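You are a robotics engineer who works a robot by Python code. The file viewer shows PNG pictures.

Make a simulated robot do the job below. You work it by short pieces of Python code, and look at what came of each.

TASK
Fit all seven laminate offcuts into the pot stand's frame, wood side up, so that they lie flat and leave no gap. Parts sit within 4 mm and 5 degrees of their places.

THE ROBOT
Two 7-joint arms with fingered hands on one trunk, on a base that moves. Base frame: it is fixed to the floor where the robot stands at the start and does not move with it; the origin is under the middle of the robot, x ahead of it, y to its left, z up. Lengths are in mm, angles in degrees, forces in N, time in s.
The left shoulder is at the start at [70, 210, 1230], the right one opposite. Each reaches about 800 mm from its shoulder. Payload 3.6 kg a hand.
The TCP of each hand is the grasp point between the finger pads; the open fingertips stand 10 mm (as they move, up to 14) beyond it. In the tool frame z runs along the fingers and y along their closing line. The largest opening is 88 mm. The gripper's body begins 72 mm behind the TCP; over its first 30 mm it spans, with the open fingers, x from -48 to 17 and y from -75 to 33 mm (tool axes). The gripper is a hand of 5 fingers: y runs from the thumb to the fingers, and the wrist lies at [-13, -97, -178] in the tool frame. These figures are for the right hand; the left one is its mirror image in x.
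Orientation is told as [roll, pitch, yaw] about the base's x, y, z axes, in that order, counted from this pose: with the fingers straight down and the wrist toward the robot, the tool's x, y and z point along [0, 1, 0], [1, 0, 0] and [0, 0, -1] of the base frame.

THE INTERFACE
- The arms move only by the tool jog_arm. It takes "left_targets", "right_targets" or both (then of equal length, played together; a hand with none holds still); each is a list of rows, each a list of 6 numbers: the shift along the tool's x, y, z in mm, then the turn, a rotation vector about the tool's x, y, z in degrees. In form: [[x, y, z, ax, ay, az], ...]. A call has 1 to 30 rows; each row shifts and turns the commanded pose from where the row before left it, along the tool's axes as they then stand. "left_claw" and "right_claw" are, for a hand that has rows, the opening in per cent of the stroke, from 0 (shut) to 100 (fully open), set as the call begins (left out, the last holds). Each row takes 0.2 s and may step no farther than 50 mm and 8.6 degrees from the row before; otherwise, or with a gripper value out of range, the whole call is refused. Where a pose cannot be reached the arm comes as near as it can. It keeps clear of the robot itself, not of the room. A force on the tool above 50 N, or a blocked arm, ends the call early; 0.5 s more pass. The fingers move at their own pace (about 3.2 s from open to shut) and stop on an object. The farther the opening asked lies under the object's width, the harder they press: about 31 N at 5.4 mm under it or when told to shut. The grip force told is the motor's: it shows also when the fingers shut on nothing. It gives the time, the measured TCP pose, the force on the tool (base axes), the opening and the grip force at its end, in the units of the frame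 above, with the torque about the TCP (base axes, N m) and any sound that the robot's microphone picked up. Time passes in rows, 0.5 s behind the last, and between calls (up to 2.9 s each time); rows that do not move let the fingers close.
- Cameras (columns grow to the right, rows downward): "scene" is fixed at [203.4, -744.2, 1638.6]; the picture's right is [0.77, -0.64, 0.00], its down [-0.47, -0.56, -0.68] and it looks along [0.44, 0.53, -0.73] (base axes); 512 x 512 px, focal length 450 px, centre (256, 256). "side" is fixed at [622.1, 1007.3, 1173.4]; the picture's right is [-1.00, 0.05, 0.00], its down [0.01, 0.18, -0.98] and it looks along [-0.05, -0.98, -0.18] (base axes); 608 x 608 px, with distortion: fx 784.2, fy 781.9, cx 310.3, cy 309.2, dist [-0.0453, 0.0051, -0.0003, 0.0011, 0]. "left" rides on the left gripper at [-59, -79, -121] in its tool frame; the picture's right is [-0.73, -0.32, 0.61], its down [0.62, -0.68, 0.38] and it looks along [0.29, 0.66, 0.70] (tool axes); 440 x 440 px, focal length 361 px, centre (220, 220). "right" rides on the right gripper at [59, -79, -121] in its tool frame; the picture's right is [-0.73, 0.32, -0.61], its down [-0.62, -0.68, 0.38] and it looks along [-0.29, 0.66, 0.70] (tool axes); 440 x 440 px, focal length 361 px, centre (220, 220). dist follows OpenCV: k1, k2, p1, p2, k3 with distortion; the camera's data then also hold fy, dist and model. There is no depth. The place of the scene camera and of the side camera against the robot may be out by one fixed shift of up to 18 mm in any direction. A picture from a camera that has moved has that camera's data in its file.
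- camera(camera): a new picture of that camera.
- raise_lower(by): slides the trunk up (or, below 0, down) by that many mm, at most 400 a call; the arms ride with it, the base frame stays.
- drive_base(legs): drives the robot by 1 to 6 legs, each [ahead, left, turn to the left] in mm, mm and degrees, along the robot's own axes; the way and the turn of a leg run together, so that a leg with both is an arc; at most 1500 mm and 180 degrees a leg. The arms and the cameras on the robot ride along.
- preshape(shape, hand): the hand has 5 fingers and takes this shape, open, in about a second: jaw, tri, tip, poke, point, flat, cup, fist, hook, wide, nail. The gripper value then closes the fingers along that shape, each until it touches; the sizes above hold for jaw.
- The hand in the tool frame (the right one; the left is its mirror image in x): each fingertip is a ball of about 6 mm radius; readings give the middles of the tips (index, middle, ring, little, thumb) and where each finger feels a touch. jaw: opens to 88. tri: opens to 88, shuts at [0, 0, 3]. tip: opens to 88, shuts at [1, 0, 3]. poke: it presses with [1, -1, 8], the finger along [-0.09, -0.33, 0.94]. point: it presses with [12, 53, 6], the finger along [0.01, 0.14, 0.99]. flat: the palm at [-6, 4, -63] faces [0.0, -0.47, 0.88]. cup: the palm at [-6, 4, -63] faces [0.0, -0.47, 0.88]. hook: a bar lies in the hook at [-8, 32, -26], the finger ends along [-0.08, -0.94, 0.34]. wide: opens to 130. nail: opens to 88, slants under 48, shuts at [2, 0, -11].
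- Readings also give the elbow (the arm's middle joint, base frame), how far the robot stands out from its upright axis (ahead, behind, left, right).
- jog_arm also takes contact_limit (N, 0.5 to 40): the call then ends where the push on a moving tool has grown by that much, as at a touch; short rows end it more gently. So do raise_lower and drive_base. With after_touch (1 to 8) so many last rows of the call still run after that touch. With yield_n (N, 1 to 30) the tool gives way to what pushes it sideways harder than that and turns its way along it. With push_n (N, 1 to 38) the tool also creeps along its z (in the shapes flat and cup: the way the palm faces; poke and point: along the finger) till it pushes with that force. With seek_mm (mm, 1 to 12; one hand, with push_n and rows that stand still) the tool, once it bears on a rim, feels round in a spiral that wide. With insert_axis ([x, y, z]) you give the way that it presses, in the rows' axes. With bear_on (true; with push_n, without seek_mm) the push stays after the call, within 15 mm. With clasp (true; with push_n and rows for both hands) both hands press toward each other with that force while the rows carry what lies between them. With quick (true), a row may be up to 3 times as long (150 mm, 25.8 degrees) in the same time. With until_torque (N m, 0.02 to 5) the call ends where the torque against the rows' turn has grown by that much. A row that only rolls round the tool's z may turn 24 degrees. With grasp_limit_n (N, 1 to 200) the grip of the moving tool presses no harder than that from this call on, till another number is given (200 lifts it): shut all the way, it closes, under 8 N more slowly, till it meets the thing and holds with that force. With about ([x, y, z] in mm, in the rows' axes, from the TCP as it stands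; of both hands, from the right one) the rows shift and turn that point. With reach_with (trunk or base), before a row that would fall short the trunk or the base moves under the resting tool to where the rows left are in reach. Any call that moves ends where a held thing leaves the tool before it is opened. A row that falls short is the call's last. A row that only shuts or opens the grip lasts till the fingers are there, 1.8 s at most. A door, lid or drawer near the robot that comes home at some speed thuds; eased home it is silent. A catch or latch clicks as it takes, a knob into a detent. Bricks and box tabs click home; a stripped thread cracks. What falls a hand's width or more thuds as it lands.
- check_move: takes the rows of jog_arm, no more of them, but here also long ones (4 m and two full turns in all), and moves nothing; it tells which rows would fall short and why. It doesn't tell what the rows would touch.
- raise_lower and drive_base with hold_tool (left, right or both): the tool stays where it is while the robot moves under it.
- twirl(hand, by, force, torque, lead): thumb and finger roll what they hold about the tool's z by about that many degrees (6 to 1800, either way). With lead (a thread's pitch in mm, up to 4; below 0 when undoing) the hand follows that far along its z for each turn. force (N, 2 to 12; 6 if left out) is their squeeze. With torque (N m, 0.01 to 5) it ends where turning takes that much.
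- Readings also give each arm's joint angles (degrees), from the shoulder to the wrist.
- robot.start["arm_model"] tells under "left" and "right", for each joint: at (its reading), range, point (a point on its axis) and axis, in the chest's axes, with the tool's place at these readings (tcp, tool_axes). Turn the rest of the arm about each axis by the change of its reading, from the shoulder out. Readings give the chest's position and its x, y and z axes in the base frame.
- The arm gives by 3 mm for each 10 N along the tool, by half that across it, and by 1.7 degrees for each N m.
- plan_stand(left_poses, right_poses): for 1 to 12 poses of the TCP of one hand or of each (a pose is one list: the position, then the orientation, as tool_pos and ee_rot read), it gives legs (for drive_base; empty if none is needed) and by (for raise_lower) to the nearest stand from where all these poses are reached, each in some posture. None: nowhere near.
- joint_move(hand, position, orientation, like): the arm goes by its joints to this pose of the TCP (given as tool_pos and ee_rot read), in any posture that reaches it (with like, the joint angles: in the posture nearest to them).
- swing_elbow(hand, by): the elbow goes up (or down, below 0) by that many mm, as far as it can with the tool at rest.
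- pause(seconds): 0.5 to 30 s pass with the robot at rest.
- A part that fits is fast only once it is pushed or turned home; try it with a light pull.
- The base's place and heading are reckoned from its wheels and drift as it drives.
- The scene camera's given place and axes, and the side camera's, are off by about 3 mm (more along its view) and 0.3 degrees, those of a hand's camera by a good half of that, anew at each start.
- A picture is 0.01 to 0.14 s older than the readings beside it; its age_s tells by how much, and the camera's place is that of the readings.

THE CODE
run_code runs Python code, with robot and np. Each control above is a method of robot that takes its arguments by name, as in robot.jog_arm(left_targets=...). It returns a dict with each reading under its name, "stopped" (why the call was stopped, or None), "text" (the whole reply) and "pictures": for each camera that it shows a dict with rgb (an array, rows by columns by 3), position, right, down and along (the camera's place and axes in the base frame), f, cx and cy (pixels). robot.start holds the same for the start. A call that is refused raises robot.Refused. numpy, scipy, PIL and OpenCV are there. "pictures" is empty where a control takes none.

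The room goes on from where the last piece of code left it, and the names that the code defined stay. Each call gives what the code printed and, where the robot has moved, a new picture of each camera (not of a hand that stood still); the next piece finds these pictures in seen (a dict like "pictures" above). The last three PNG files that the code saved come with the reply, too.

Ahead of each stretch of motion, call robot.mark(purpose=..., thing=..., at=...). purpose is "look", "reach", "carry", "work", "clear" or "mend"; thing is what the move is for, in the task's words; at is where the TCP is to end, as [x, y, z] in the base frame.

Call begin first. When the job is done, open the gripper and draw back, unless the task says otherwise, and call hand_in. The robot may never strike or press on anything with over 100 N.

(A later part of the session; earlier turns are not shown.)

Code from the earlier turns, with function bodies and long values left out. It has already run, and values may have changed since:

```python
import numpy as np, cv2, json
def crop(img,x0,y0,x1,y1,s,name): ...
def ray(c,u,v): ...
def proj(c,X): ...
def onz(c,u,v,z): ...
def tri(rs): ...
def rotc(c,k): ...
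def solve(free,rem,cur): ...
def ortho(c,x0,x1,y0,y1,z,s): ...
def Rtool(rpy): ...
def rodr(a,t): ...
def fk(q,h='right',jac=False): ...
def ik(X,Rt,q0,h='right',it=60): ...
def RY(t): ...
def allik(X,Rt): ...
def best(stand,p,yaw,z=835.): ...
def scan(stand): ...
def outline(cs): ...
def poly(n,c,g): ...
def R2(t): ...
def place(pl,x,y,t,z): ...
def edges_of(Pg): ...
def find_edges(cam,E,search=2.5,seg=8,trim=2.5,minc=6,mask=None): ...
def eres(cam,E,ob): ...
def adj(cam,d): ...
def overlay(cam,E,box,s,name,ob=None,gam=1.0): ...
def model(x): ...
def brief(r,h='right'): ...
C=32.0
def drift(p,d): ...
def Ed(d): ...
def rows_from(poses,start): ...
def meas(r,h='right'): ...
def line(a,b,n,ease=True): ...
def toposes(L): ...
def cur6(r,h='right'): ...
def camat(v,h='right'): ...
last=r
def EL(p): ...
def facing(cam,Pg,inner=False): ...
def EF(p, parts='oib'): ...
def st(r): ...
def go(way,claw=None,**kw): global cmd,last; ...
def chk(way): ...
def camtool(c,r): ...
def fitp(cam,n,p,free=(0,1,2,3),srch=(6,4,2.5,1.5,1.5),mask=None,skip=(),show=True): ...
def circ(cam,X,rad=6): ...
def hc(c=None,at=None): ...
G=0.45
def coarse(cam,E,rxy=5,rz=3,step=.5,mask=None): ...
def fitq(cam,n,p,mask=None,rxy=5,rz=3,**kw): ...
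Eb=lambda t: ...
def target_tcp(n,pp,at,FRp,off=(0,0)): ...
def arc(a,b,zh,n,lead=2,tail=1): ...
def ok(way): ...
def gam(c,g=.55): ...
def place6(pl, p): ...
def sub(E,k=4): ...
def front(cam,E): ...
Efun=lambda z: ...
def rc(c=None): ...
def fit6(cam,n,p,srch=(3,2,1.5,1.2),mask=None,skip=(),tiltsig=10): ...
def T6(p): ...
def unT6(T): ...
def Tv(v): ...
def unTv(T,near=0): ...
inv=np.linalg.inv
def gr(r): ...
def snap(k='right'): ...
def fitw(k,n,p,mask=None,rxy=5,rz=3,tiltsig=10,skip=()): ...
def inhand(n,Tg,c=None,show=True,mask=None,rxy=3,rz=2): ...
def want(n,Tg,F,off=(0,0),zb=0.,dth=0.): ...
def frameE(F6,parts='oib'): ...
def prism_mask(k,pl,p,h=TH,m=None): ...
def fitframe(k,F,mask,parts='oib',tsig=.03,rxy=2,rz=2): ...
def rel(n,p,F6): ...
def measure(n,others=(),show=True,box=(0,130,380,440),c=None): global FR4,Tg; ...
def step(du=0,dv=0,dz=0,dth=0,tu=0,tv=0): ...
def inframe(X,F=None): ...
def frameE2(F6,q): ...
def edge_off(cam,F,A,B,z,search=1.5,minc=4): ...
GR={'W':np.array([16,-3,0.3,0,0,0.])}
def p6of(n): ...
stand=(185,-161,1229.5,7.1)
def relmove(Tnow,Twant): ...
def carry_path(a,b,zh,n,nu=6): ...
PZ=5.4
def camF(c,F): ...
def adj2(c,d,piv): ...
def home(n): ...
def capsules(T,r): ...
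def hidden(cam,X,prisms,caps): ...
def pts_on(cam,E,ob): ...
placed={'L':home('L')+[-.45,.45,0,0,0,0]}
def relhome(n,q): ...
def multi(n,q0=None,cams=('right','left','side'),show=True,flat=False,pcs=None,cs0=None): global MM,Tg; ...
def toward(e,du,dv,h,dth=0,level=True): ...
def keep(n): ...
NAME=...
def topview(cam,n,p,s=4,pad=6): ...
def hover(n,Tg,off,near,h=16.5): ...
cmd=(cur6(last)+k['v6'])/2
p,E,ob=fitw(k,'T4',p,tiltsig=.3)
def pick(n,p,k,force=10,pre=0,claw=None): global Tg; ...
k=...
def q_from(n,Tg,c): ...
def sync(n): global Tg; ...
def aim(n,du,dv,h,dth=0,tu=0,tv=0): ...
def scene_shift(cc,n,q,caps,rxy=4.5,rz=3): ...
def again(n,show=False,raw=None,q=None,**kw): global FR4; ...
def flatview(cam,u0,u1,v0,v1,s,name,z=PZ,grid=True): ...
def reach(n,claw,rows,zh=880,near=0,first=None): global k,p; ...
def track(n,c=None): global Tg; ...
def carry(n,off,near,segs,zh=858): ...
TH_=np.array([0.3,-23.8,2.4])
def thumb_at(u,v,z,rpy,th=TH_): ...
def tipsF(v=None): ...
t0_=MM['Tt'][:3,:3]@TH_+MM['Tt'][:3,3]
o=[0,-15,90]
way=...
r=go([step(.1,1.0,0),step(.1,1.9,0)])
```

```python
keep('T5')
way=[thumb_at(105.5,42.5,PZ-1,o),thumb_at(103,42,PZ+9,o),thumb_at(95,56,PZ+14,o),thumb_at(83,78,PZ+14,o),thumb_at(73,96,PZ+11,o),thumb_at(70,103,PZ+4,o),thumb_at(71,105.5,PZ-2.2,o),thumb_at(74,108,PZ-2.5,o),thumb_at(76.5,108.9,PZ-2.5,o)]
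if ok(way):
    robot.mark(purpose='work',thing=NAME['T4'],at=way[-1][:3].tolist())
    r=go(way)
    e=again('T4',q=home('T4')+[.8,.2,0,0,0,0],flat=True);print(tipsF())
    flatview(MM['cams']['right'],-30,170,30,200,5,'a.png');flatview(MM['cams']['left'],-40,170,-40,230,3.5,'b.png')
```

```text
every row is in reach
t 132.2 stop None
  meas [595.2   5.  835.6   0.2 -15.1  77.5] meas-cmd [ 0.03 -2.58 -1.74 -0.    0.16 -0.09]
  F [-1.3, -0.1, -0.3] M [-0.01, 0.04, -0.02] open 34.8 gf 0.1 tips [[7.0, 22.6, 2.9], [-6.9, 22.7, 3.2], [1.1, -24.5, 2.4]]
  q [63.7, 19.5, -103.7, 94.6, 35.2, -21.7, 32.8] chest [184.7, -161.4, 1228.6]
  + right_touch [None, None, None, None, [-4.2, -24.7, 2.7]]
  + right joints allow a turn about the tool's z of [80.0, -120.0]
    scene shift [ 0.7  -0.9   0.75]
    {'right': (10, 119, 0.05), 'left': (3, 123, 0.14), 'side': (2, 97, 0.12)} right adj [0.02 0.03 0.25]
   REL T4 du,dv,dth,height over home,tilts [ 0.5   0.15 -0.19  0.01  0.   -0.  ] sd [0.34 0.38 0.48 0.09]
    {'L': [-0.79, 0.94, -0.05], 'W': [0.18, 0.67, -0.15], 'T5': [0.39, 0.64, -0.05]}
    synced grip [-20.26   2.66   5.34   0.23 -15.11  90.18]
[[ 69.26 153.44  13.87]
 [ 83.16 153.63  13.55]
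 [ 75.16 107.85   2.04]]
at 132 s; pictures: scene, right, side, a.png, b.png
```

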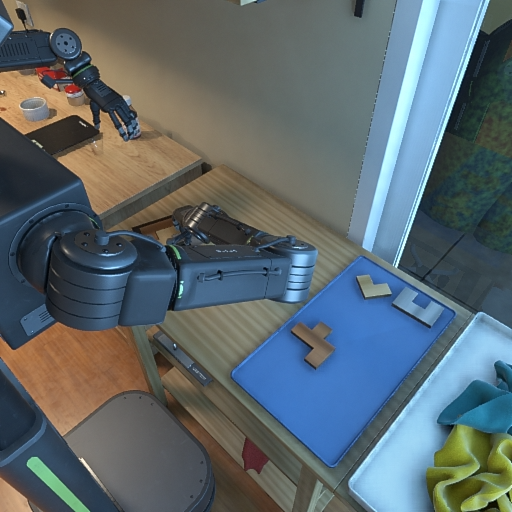

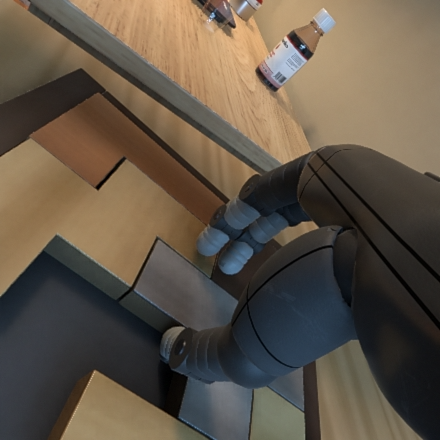

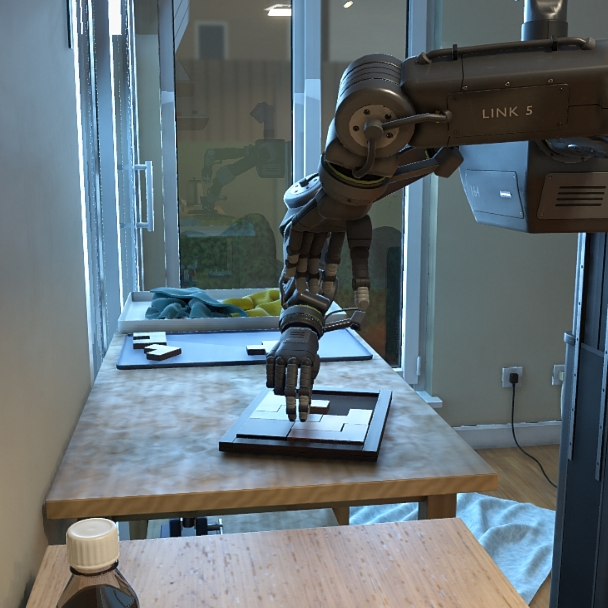

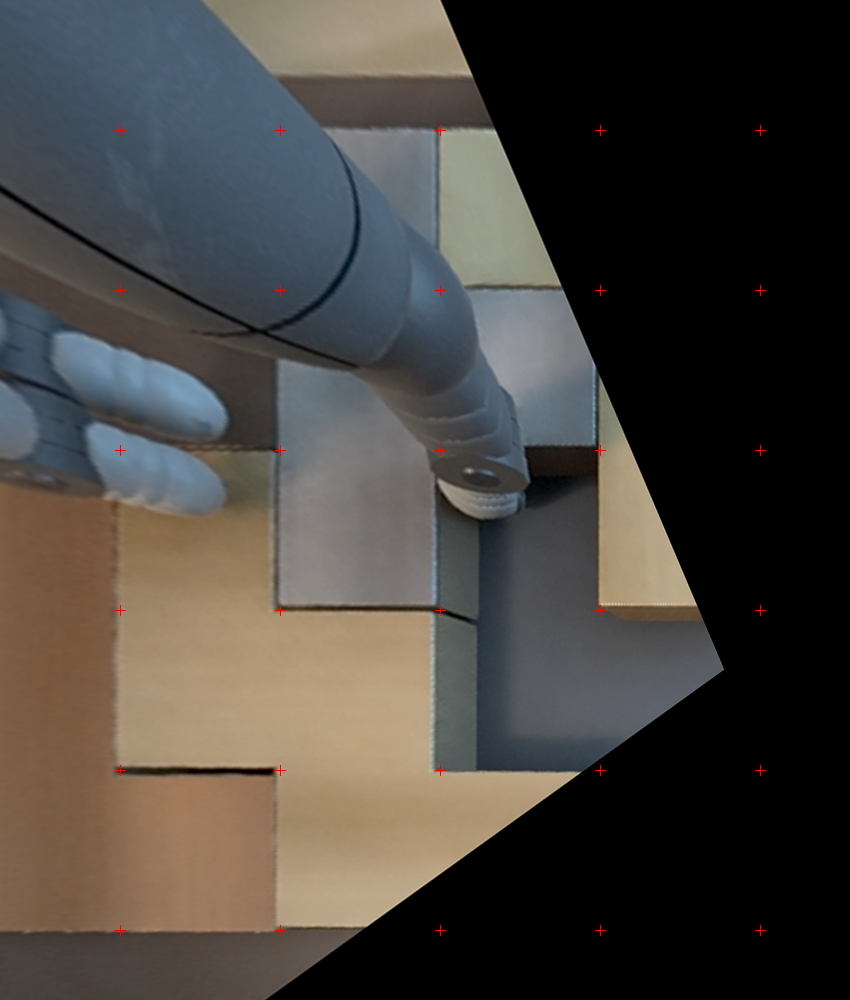

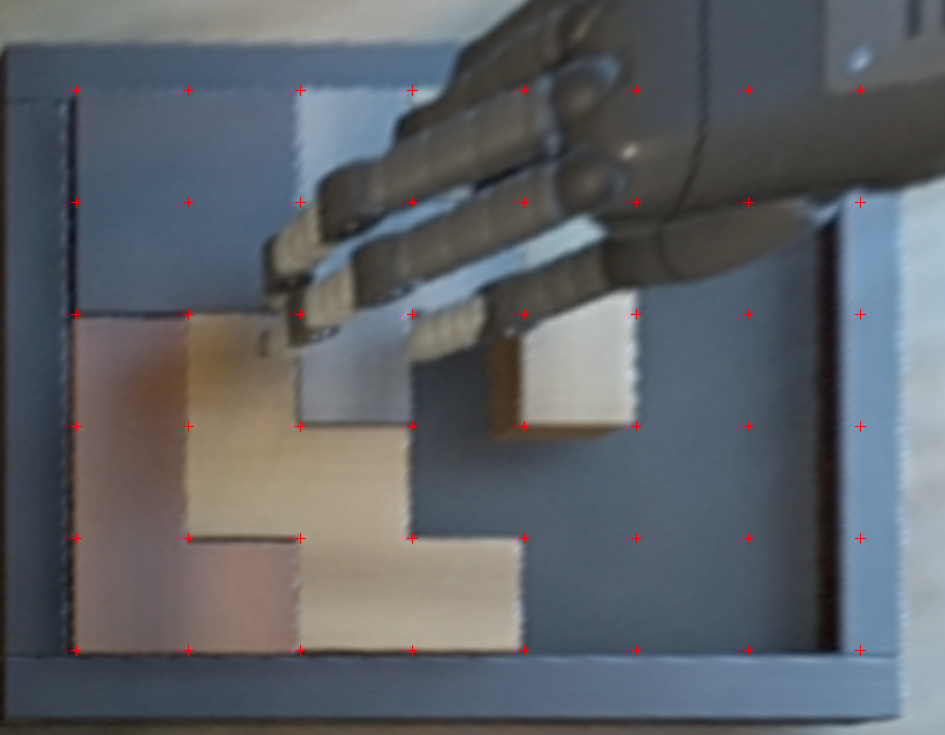

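```python
placed['T4']=home('T4')+[.65,.2,-.1,0,0,0];placed['T5']=home('T5')+[.55,.45,0,0,0,0];placed['W']=home('W')+[.15,.85,-.2,0,0,0]
GR['V']=np.array([3,-16.8,-.5,0,0,-90.])
reach('V',82,22,near=-30,first=[thumb_at(74,106.5,PZ-1,o),thumb_at(73,104,PZ+9,[0,-13,90]),thumb_at(74,98,PZ+18,[0,-10,90])])
```

```text
[ 838.41 -418.48  846.7     0.      0.    -30.66]
every row is in reach
t 137.7 stop None
  meas [ 836.7 -419.3  845.     0.    -0.1  -30.6] meas-cmd [-1.71 -0.82 -1.7   0.   -0.1   0.06]
  F [-0.1, -0.3, 0.3] M [-0.02, -0.02, 0.0] open 73.0 gf 0.1 tips [[7.1, 42.1, 4.8], [-7.4, 42.2, 3.0], [-0.6, -43.2, 2.2]]
  q [60.8, 44.8, -81.1, 75.3, 33.9, -64.1, 83.8] chest [185.6, -163.4, 1227.0]
  + right joints allow a turn about the tool's z of [60.0, -50.0]
[ 822.9  -413.31   59.63  827.35    0.01    0.03] [ 822.43 -412.49   59.34  827.2     0.      0.  ] [-2.41 -0.45 -0.91  0.03 -0.16  0.03] 
grip [  1.78 -14.13  18.44   0.04  -0.19 -90.26] 58
at 138 s; pictures: scene, right, side, a.png
```

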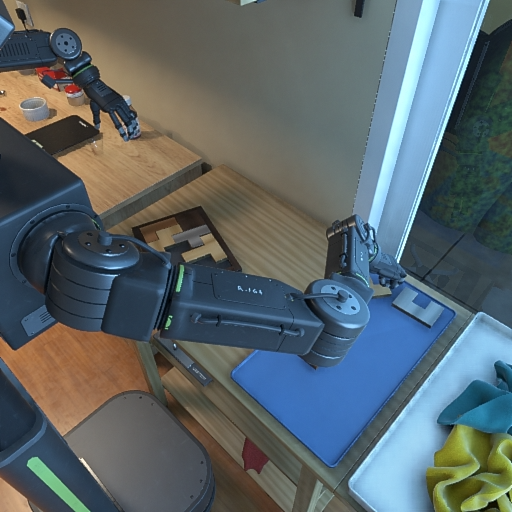

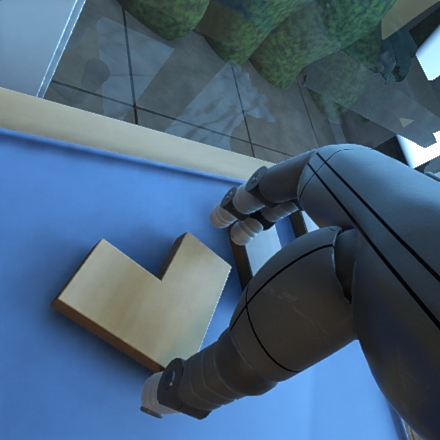

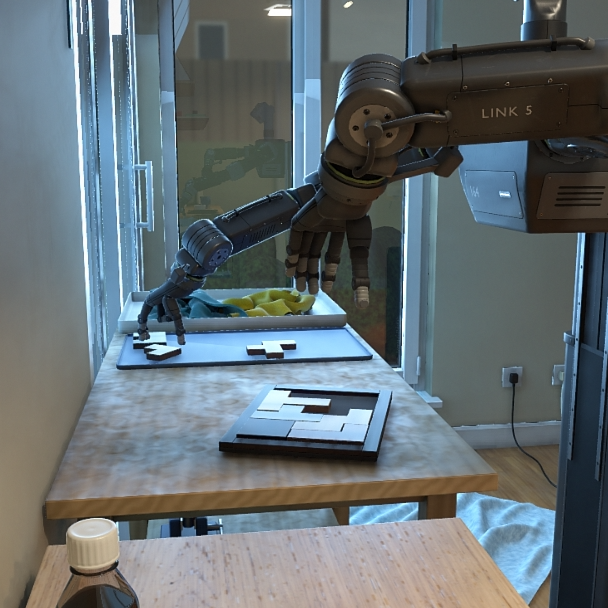

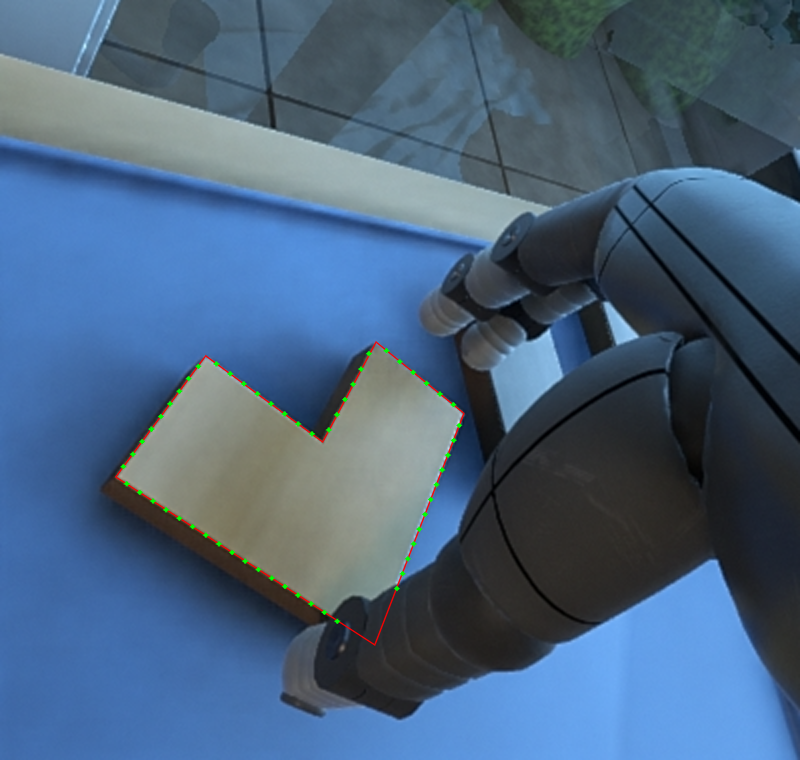

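```python
hov=hover('V',inv(Tv(GR['V'])),(-2.5,0),0);print(hov,best(stand,hov[:2],hov[5]))
if ok(line(cmd,hov+[0,0,12,0,0,0],25,False)+[hov,hov-[0,0,15,0,0,0]]) and pick('V',p,k,12):
    if carry('V',(-2.5,0.3),0,(18,22)): e=again('V',show=('right','left'))
```

```text
[ 599.83 -125.44  846.6     0.      0.    -12.5 ] (np.float64(8.370039710215593), array([  94.36,   -1.33, -138.63,  108.76,   48.59,  -72.27,  149.2 ]), array([ 374.35, -182.28,    2.  ]))
every row is in reach
t 139.5 stop None
  meas [ 839.7 -421.   827.    -0.1    0.1  -30.7] meas-cmd [-1.57 -2.24 -0.76 -0.07 -0.06 -0.3 ]
  F [-0.3, -0.5, -0.5] M [0.0, 0.03, -0.01] open 73.0 gf 0.1 tips [[7.1, 42.1, 4.8], [-7.4, 42.2, 3.0], [-0.6, -43.2, 2.2]]
  q [59.4, 42.9, -81.1, 71.3, 33.5, -61.6, 83.3] chest [185.7, -163.4, 1227.0]
  + right joints allow a turn about the tool's z of [60.0, -40.0]
   grip [  2.43 -17.23   0.65   0.01   0.2  -90.32] 54 0.07
t 141.3 stop None
  meas [ 841.2 -419.6  827.1   -0.1    0.2  -30.7] meas-cmd [-0.07 -0.84  0.49 -0.07  0.04 -0.3 ]
  F [-0.4, -0.1, 0.2] M [-0.02, 0.01, -0.02] open 58.1 gf 12.2 tips [[7.7, 35.5, 3.3], [-7.6, 34.7, 3.3], [-0.9, -35.9, 3.2]]
  q [59.4, 42.7, -81.1, 70.9, 33.7, -61.3, 83.1] chest [185.7, -163.4, 1227.0]
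  + right_mean force [0.02, -0.06, 0.17]
  + right_touch [[7.0, 30.8, 2.9], [-8.0, 30.8, 2.7], None, None, [-0.1, -31.7, 3.3]]
  + right joints allow a turn about the tool's z of [60.0, -40.0]
   grip [  2.55 -17.16  -0.56  -0.01   0.33 -89.83] 56 0.14
every row is in reach
t 145.5 stop None
  meas [ 739.9 -300.2  856.4   -0.3    0.   -23.2] meas-cmd [-2.09 -2.13 -1.6  -0.28 -0.23 -0.24]
  F [0.1, -0.2, 0.5] M [-0.01, -0.01, -0.04] open 58.4 gf 12.2 tips [[7.7, 35.5, 3.3], [-7.6, 34.7, 3.3], [-0.9, -35.9, 3.2]]
  q [63.7, 43.1, -91.2, 101.3, 29.1, -79.5, 100.1] chest [185.8, -161.9, 1229.6]
  + right_touch [[7.0, 31.3, 2.8], [-8.1, 30.8, 2.4], None, None, [0.4, -31.5, 3.1]]
  + right joints allow a turn about the tool's z of [90.0, -70.0]
   tracked grip [  2.96 -17.29  -0.11   0.86  -0.6  -90.15] 34 moved px [1.27 1.84] res 0.07
every row is in reach
t 150.2 stop None
  meas [ 600.5 -126.6  846.9    0.5   -0.7  -12.9] meas-cmd [ 0.13 -1.31 -0.09 -0.36 -0.1  -0.25]
  F [0.1, 0.1, -0.1] M [-0.01, -0.01, 0.02] open 58.4 gf 12.0 tips [[7.7, 35.5, 3.3], [-7.6, 34.7, 3.3], [-0.9, -35.9, 3.2]]
  q [89.2, 5.7, -130.1, 111.1, 44.3, -81.4, 143.0] chest [185.2, -160.4, 1227.2]
  + right_touch [[6.7, 30.8, 2.5], [-7.8, 31.0, 3.7], None, None, [-0.7, -32.2, 3.6]]
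  + right joints allow a turn about the tool's z of [60.0, -360.0]
   tracked grip [  2.72 -17.22  -0.58   0.12   0.92 -90.26] 35 moved px [0.39 1.25] res 0.07
    scene shift [-1.7  0.3  3. ]
    {'right': (36, 107, 0.04), 'left': (11, 140, 0.09), 'side': (9, 112, 0.13)} right adj [-1.37 -0.6   1.23]
   REL V du,dv,dth,height over home,tilts [-1.44 -0.61  0.24 16.03  0.3  -1.47] sd [0.28 0.24 0.16 0.31]
    {'L': [-0.73, 1.13, -0.07], 'W': [0.01, 0.71, -0.12], 'T4': [-0.4, -0.32, -0.19], 'T5': [-0.34, -0.15, 1.27]}
    synced grip [  2.6  -17.21  -0.72   0.07   0.83 -90.45]
at 150 s; pictures: scene, right, side, a.png, b.png
```

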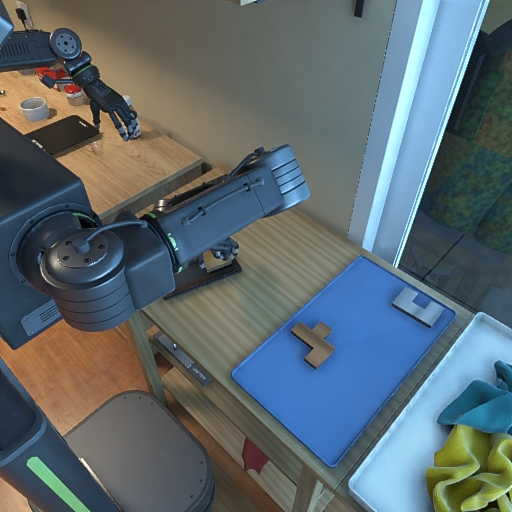

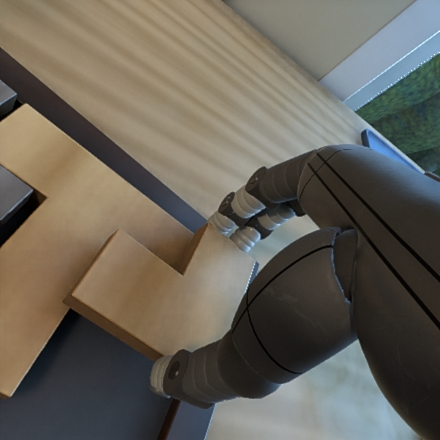

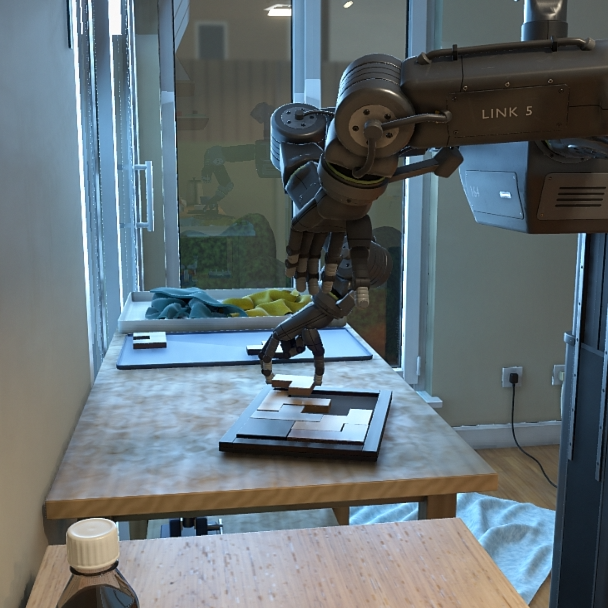

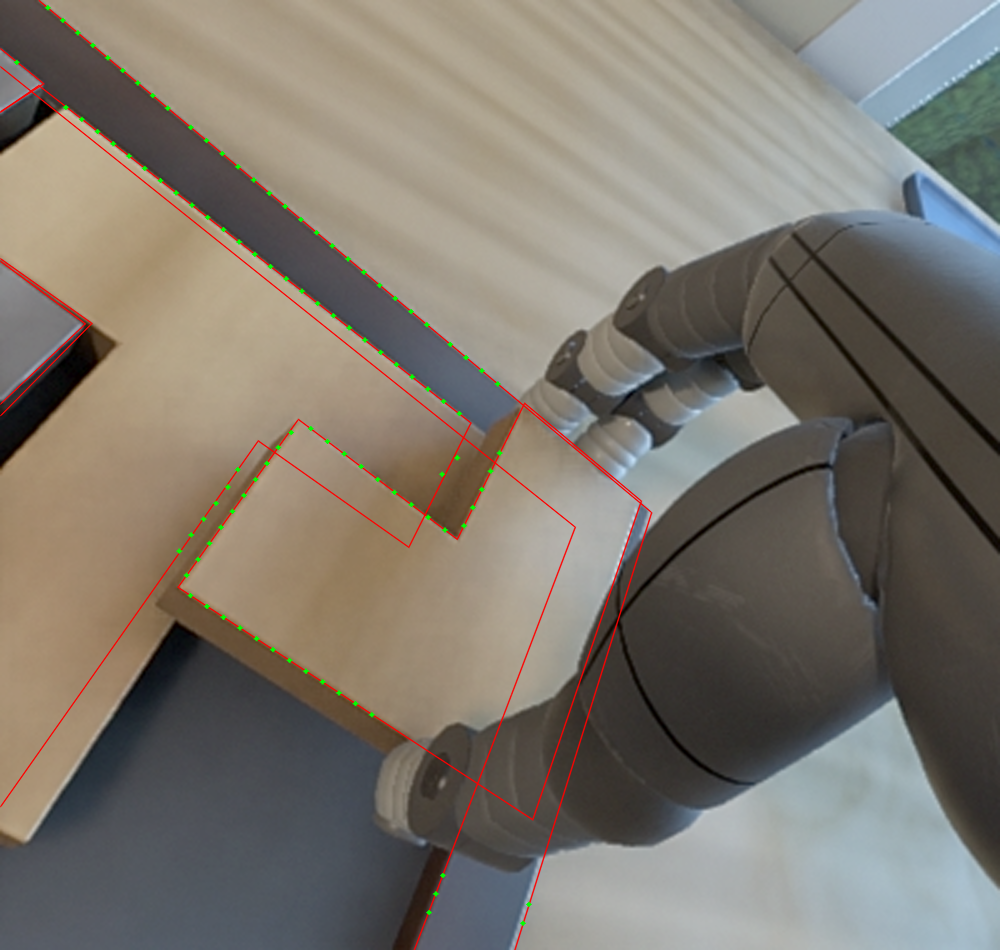

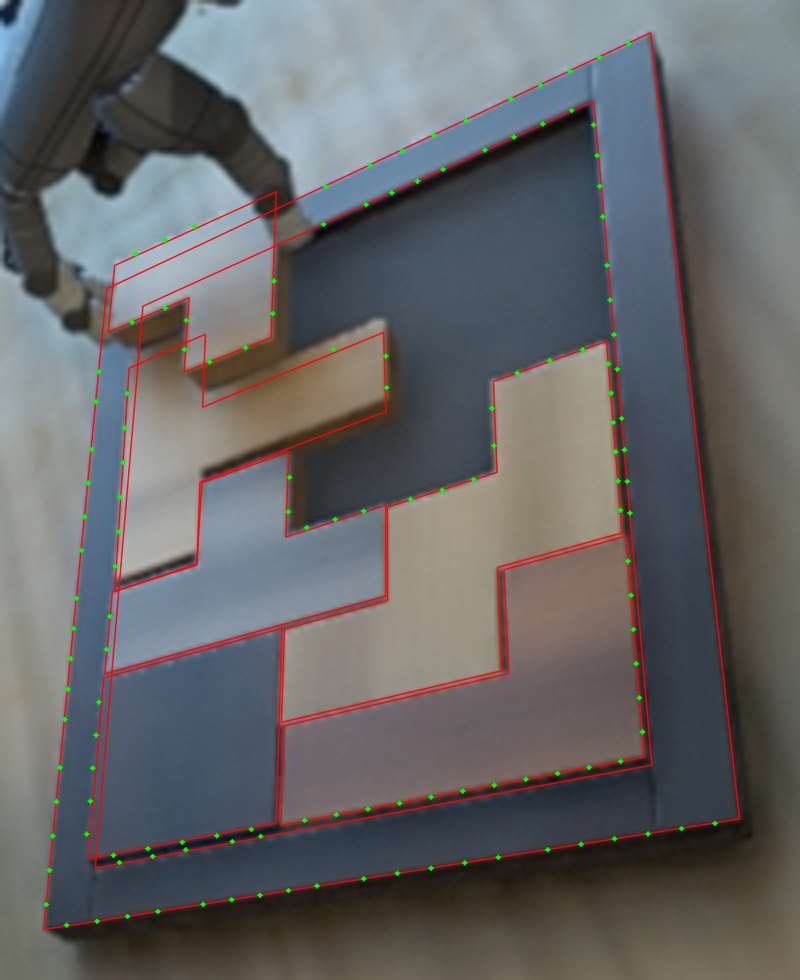

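```python
raw=MM['raw'];cc=MM['cams']['left']
bestq=None
q=home('T5')+[0,-5,1,0,0,0];q[[0,1,3]]+=coarse(cc,edges_of(place6(poly('T5',C,G),q)),3,0,.3);print(q-home('T5'))
placed['T5']=q
e=again('V',raw=raw)
i=MM['oth'].index('T5');placed['T5']=np.r_[MM['z'][6+3*i:9+3*i],PZ,0,0]
e=again('V',raw=raw,show=True)
```

```text
[-0.3 -5.   1.   0.   0.   0. ]
    scene shift [-0.5   1.1   2.25]
    {'right': (37, 131, 0.03), 'left': (12, 159, 0.11), 'side': (10, 121, 0.13)} right adj [-0.25  0.16  0.41]
   REL V du,dv,dth,height over home,tilts [-1.59 -0.62  0.22 16.1   0.26 -1.42] sd [0.24 0.14 0.13 0.25]
    {'L': [-0.72, 1.12, -0.08], 'W': [-0.0, 0.69, -0.13], 'T4': [-0.5, -0.41, -0.44], 'T5': [-0.26, -5.17, 1.37]}
    synced grip [  2.57 -17.29  -0.83   0.04   0.66 -90.46]
    scene shift [-0.5   1.1   2.25]
    {'right': (37, 131, 0.04), 'left': (12, 159, 0.11), 'side': (10, 121, 0.13)} right adj [-0.25  0.19  0.45]
   REL V du,dv,dth,height over home,tilts [-1.59 -0.59  0.22 16.11  0.26 -1.43] sd [0.24 0.14 0.13 0.25]
    {'L': [-0.72, 1.12, -0.08], 'W': [-0.0, 0.69, -0.12], 'T4': [-0.5, -0.38, -0.42], 'T5': [-0.25, -5.14, 1.39]}
    synced grip [  2.57 -17.28  -0.81   0.04   0.68 -90.46]
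at 150 s; pictures: a.png, b.png, c.png
```

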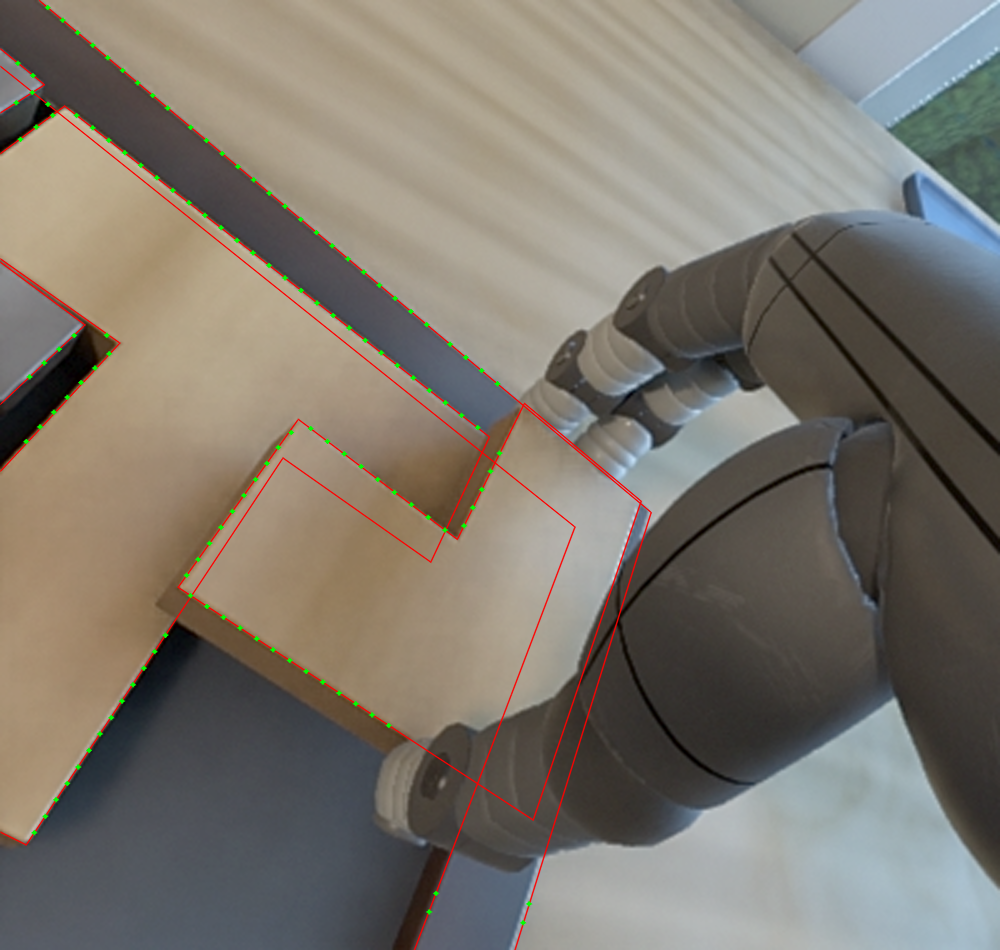

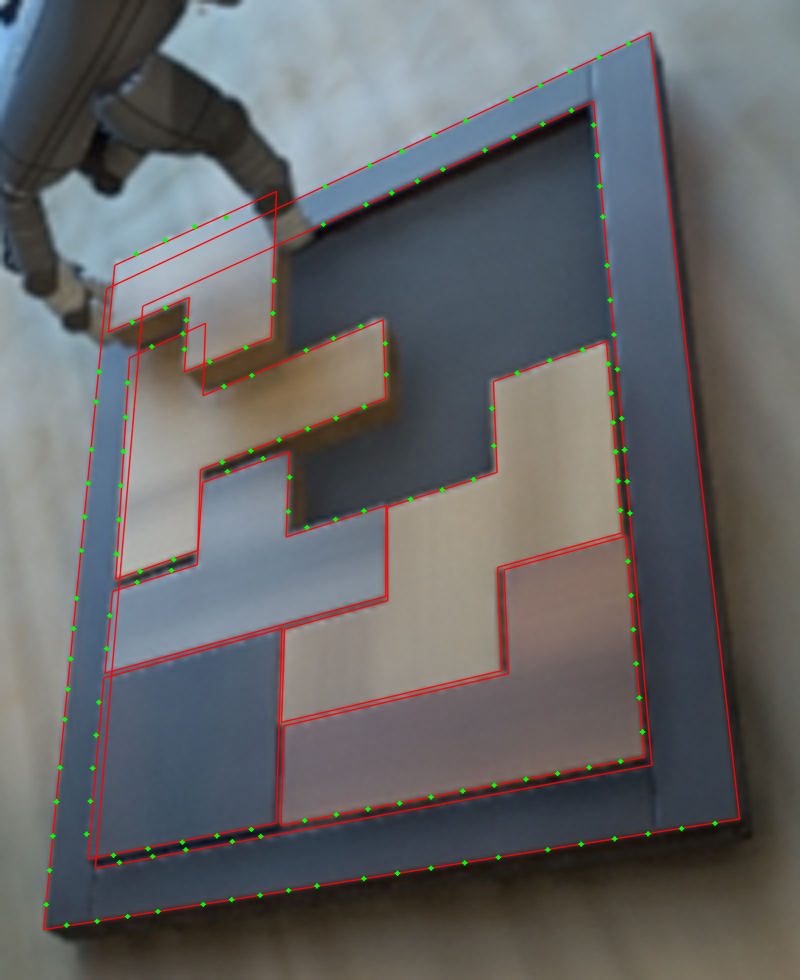

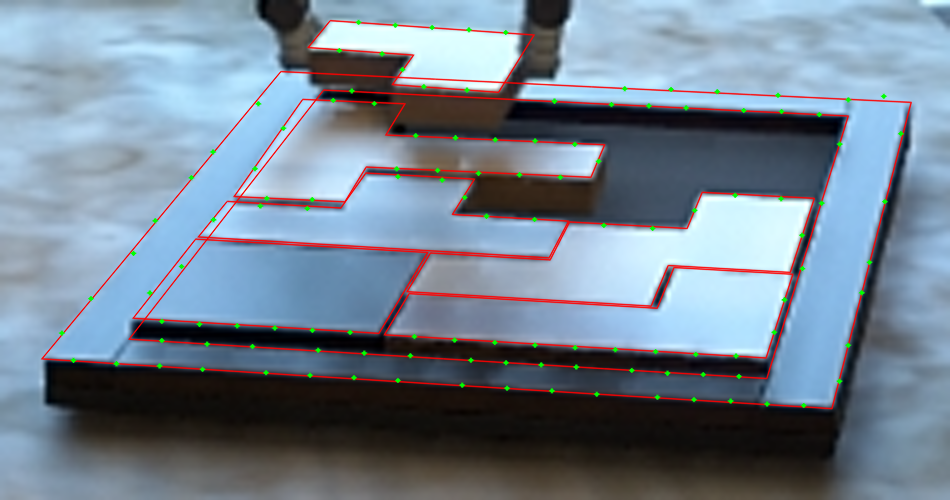

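```python
placed['T4']=home('T4')+[-.5,-.2,-.3,0,0,0]
way=[aim('V',*a) for a in [(-1.8,-4.5,15.5,.1,.1,-.7),(-2,-7.3,13.8),(-2,-7.5,11),(-2,-7,8.6),(-1.8,-4.5,8.3),(-1.6,-2,8.3),(-1.5,0.3,8.3)]]
robot.mark(purpose='mend',thing=NAME['T5'],at=way[-1][:3].tolist())
r=go(way,contact_limit=4)
placed['T5']=home('T5')+[0,-.8,0,0,0,0]
e=again('V',show=('right','left'))
```

```text
t 152.0 stop None
  meas [ 599.  -126.2  839.3    0.3    0.6  -12.8] meas-cmd [-1.59 -1.82  0.24 -0.3  -0.23  0.06]
  F [-0.3, 0.1, -0.5] M [0.0, -0.01, 0.0] open 58.4 gf 11.5 tips [[7.7, 35.5, 3.3], [-7.6, 34.7, 3.3], [-0.9, -35.5, 2.7]]
  q [88.1, 5.9, -129.9, 109.8, 44.3, -80.2, 141.9] chest [185.2, -160.5, 1227.2]
  + right_touch [[7.4, 31.6, 2.5], [-7.7, 31.0, 3.2], None, None, [-0.8, -32.0, 3.7]]
  + right joints allow a turn about the tool's z of [60.0, -360.0]
    scene shift [-1.3  1.1  1.5]
    {'right': (36, 115, 0.03), 'left': (11, 154, 0.12), 'side': (9, 109, 0.14)} right adj [-0.93 -0.58  1.48]
   REL V du,dv,dth,height over home,tilts [-2.41 -0.28  0.57  8.02  0.22 -1.19] sd [0.26 0.21 0.15 0.32]
    {'L': [-0.74, 1.15, -0.1], 'W': [-0.0, 0.73, -0.14], 'T4': [-0.57, -0.74, -0.3], 'T5': [-0.26, -1.39, 0.3]}
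    synced grip [  2.88 -16.63   0.24   0.12   1.92 -90.67]
at 152 s; pictures: scene, right, side, a.png, b.png
```

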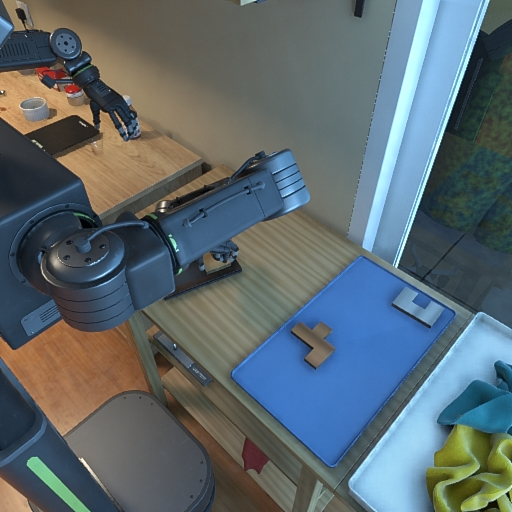

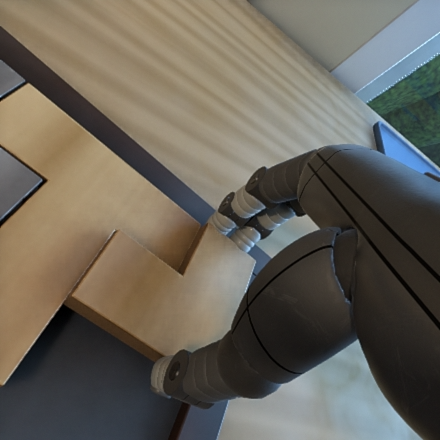

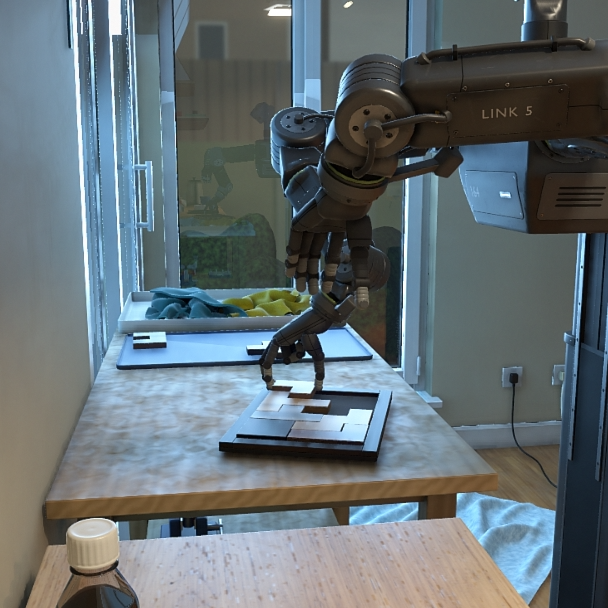

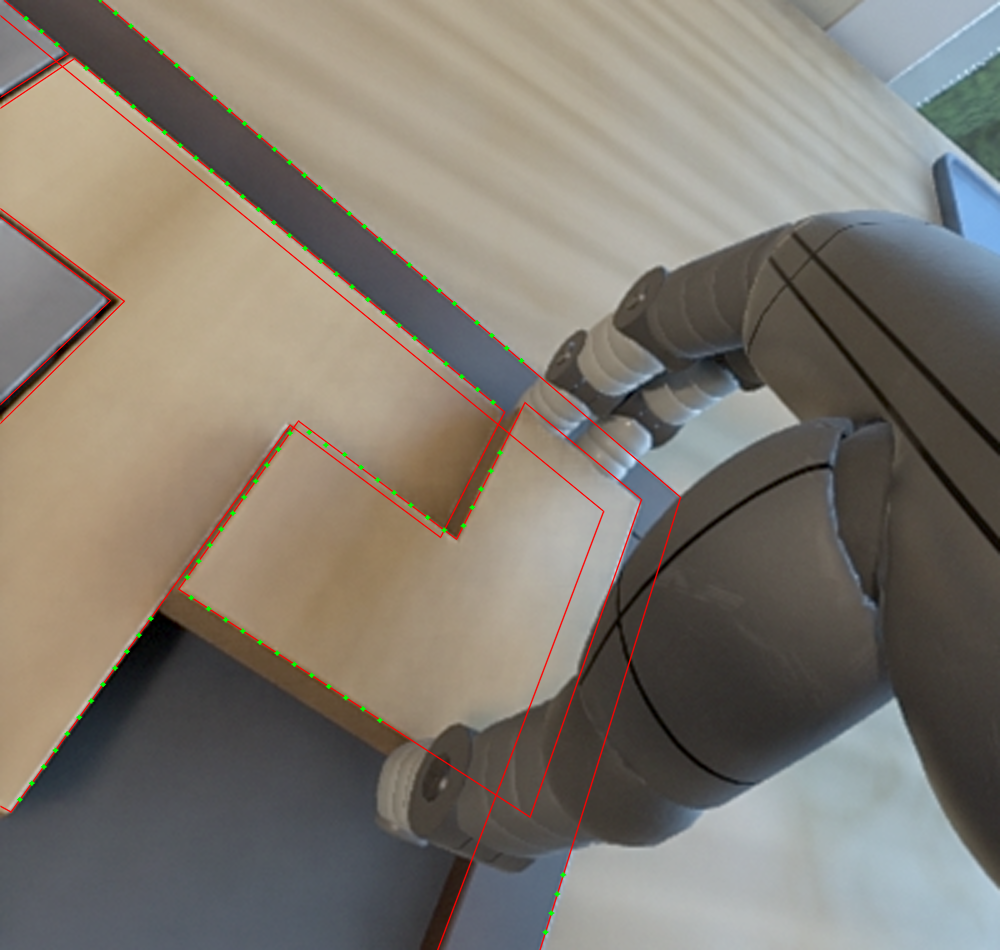

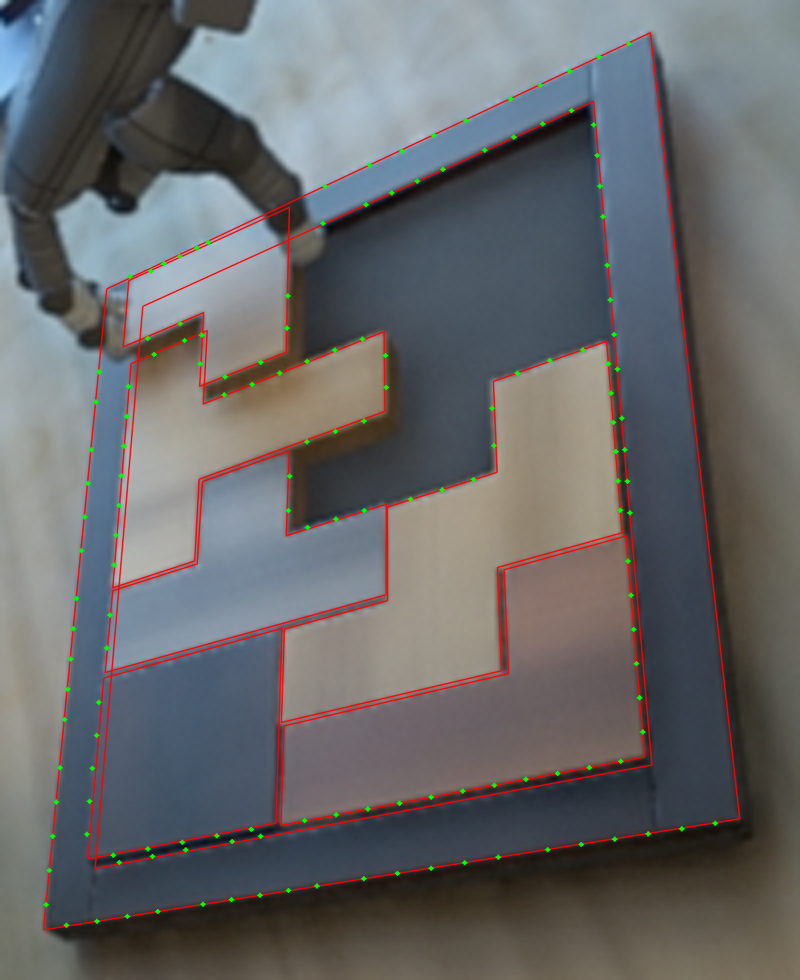

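```python
tl=(.2,-1.0)
way=[aim('V',*a,*tl) for a in [(-2,.8,7.8,.2),(-1.4,1.0,6.3,0),(-.8,.9,5.0,0),(0.2,.7,4.8,0)]]
robot.mark(purpose='carry',thing=NAME['V'],at=way[-1][:3].tolist())
r=go(way,contact_limit=4)
placed['T5']=home('T5')+[0,-.2,0,0,0,0]
e=again('V',show=('right','side'));print(tipsF())
```

```text
t 153.3 stop None
  meas [ 602.6 -124.3  835.1    0.5    1.   -13.2] meas-cmd [-0.66 -0.28 -0.72 -0.09 -0.03  0.22]
  F [-0.6, -1.2, 1.2] M [0.01, -0.03, 0.01] open 58.4 gf 12.4 tips [[7.7, 35.5, 3.3], [-7.6, 34.7, 3.3], [-0.9, -35.5, 2.7]]
  q [87.6, 6.2, -129.7, 108.7, 44.4, -79.4, 141.4] chest [184.9, -160.6, 1227.2]
  + right_touch [[7.6, 30.7, 2.8], [-8.0, 31.9, 4.7], None, None, [-1.6, -31.6, 3.3]]
  + right joints allow a turn about the tool's z of [60.0, -360.0]
    scene shift [-0.5   1.5  -0.75]
    {'right': (38, 115, 0.03), 'left': (11, 153, 0.1), 'side': (10, 111, 0.15)} right adj [ 0.41 -0.02 -0.37]
   REL V du,dv,dth,height over home,tilts [ 0.62  0.71 -0.04  5.29 -0.78  0.55] sd [0.27 0.2  0.16 0.27]
    {'L': [-0.73, 1.18, -0.11], 'W': [-0.01, 0.66, -0.11], 'T4': [-0.68, -0.78, -0.3], 'T5': [0.02, -0.27, -0.07]}
    synced grip [  3.04 -16.96   0.08   1.34   0.5  -90.5 ]
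[[149.08  11.14   6.95]
 [148.13  -4.15   6.82]
 [ 78.02   3.23   8.75]]
at 153 s; pictures: scene, right, side, a.png, c.png
```

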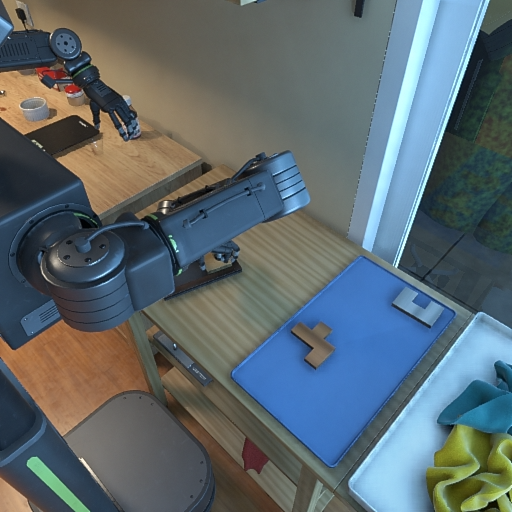

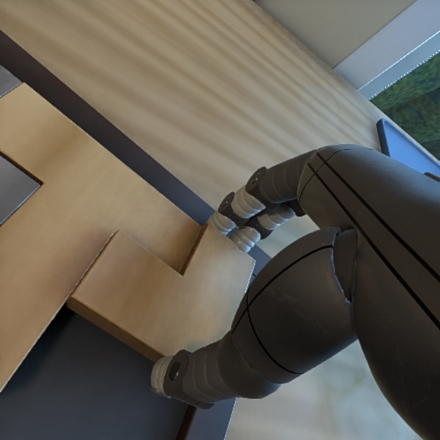

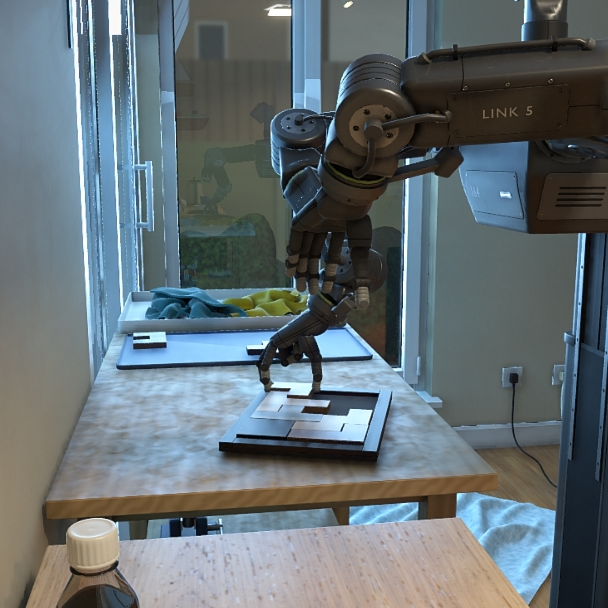

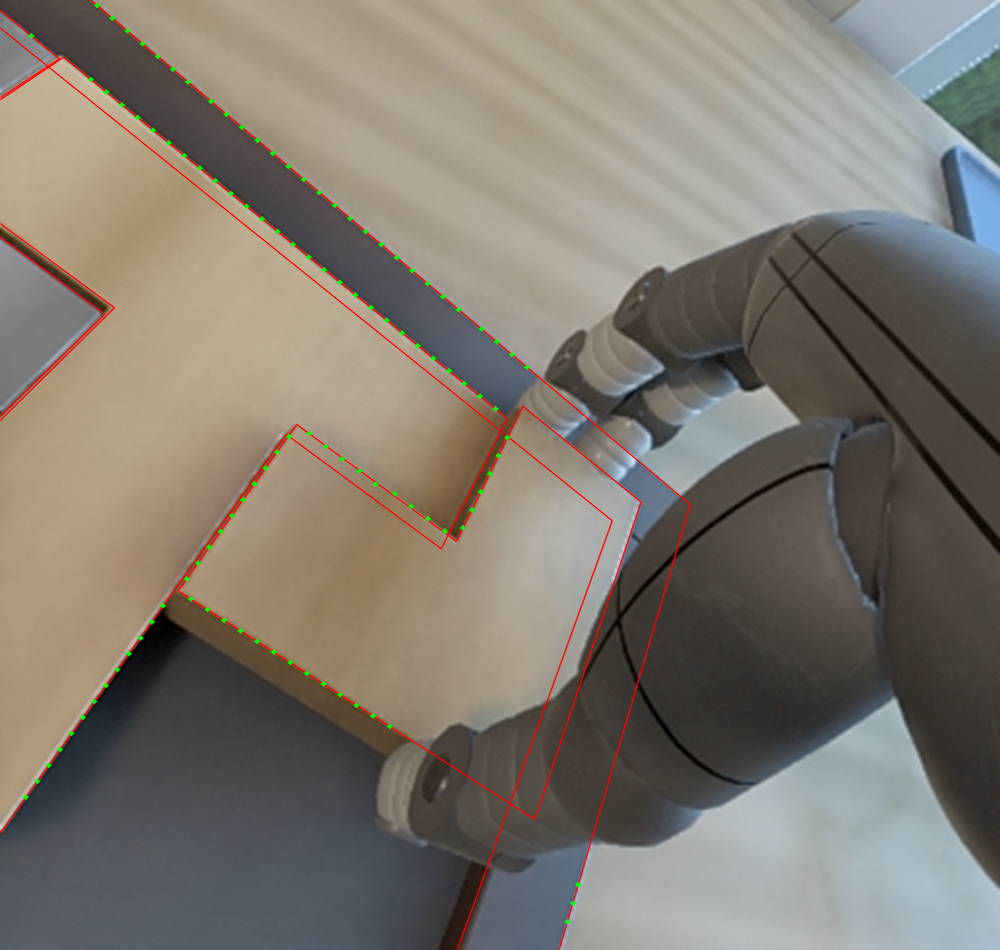

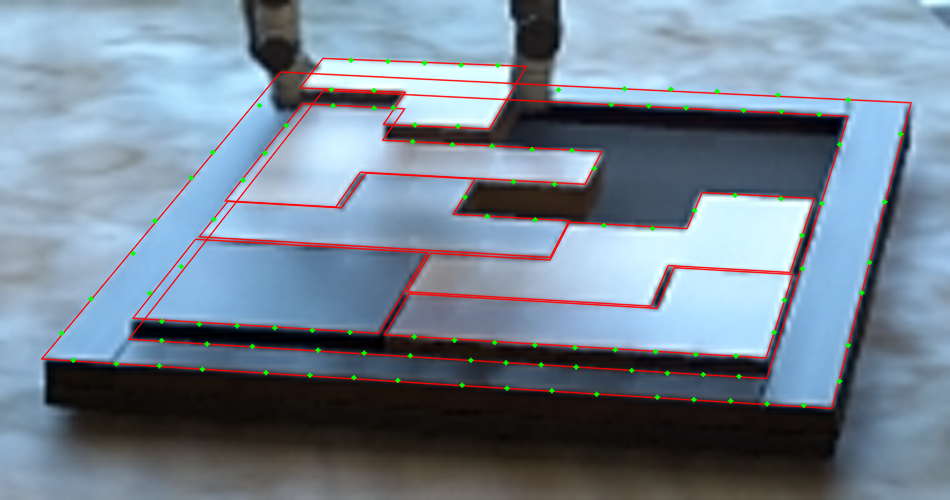

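```python
r=go([step(-1.1,-.3,0)])
robot.mark(purpose='clear',thing=NAME['V'],at=cmd[:3].tolist())
r=go([cmd],claw=77)
e=again('V',q=home('V')+[-.4,.2,0,0,0,0],show=('right','side'));print(tipsF())
flatview(MM['cams']['left'],-40,170,-40,230,3.5,'b.png')
```

```text
t 153.9 stop None
  meas [ 602.4 -124.1  836.1    0.5    0.9  -13.2] meas-cmd [ 0.28 -0.02  0.28 -0.09 -0.13  0.22]
  F [1.1, 0.1, 1.1] M [-0.03, -0.09, 0.03] open 58.9 gf 12.1 tips [[7.7, 35.5, 3.3], [-7.0, 34.9, 3.1], [-0.9, -35.5, 2.7]]
  q [88.0, 5.6, -130.5, 108.7, 44.6, -79.0, 142.3] chest [185.2, -161.6, 1229.3]
  + right_touch [[6.7, 31.0, 2.8], [-7.5, 32.1, 5.2], None, None, [-1.0, -32.7, 3.9]]
  + right joints allow a turn about the tool's z of [60.0, -360.0]
t 155.0 stop None
  meas [ 601.2 -125.3  834.9    0.5    1.   -13.2] meas-cmd [-0.92 -1.22 -0.92 -0.09 -0.03  0.22]
  F [-0.5, 0.5, 0.7] M [-0.04, -0.05, 0.0] open 66.9 gf 0.0 tips [[7.1, 39.3, 3.4], [-7.1, 39.6, 2.9], [-1.3, -39.5, 2.2]]
  q [88.1, 5.5, -130.5, 108.7, 44.7, -79.0, 142.3] chest [185.0, -161.6, 1229.3]
  + right_mean force [0.02, -0.02, 1.72]
  + right_touch [None, [-10.9, 40.2, 9.7], None, None, None]
  + right joints allow a turn about the tool's z of [60.0, -360.0]
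    scene shift [-0.1  1.5  1.5]
    {'right': (18, 93, 0.02), 'left': (9, 145, 0.11), 'side': (6, 100, 0.14)} right adj [-0.39  0.55  0.58]
   REL V du,dv,dth,height over home,tilts [-1.72 -0.65  0.46 -0.01  0.62 -0.74] sd [0.44 0.93 0.42 0.69]
    {'L': [-0.76, 1.17, -0.12], 'W': [-0.01, 0.67, -0.17], 'T4': [-0.68, -0.77, -0.3], 'T5': [0.08, -0.06, -0.05]}
    synced grip [  4.35 -17.67   5.36  -0.14   1.7  -91.09]
[[151.24  10.4    6.78]
 [151.39  -3.81   7.15]
 [ 72.38   2.83   9.22]]
at 155 s; pictures: scene, right, side, a.png, c.png, b.png
```

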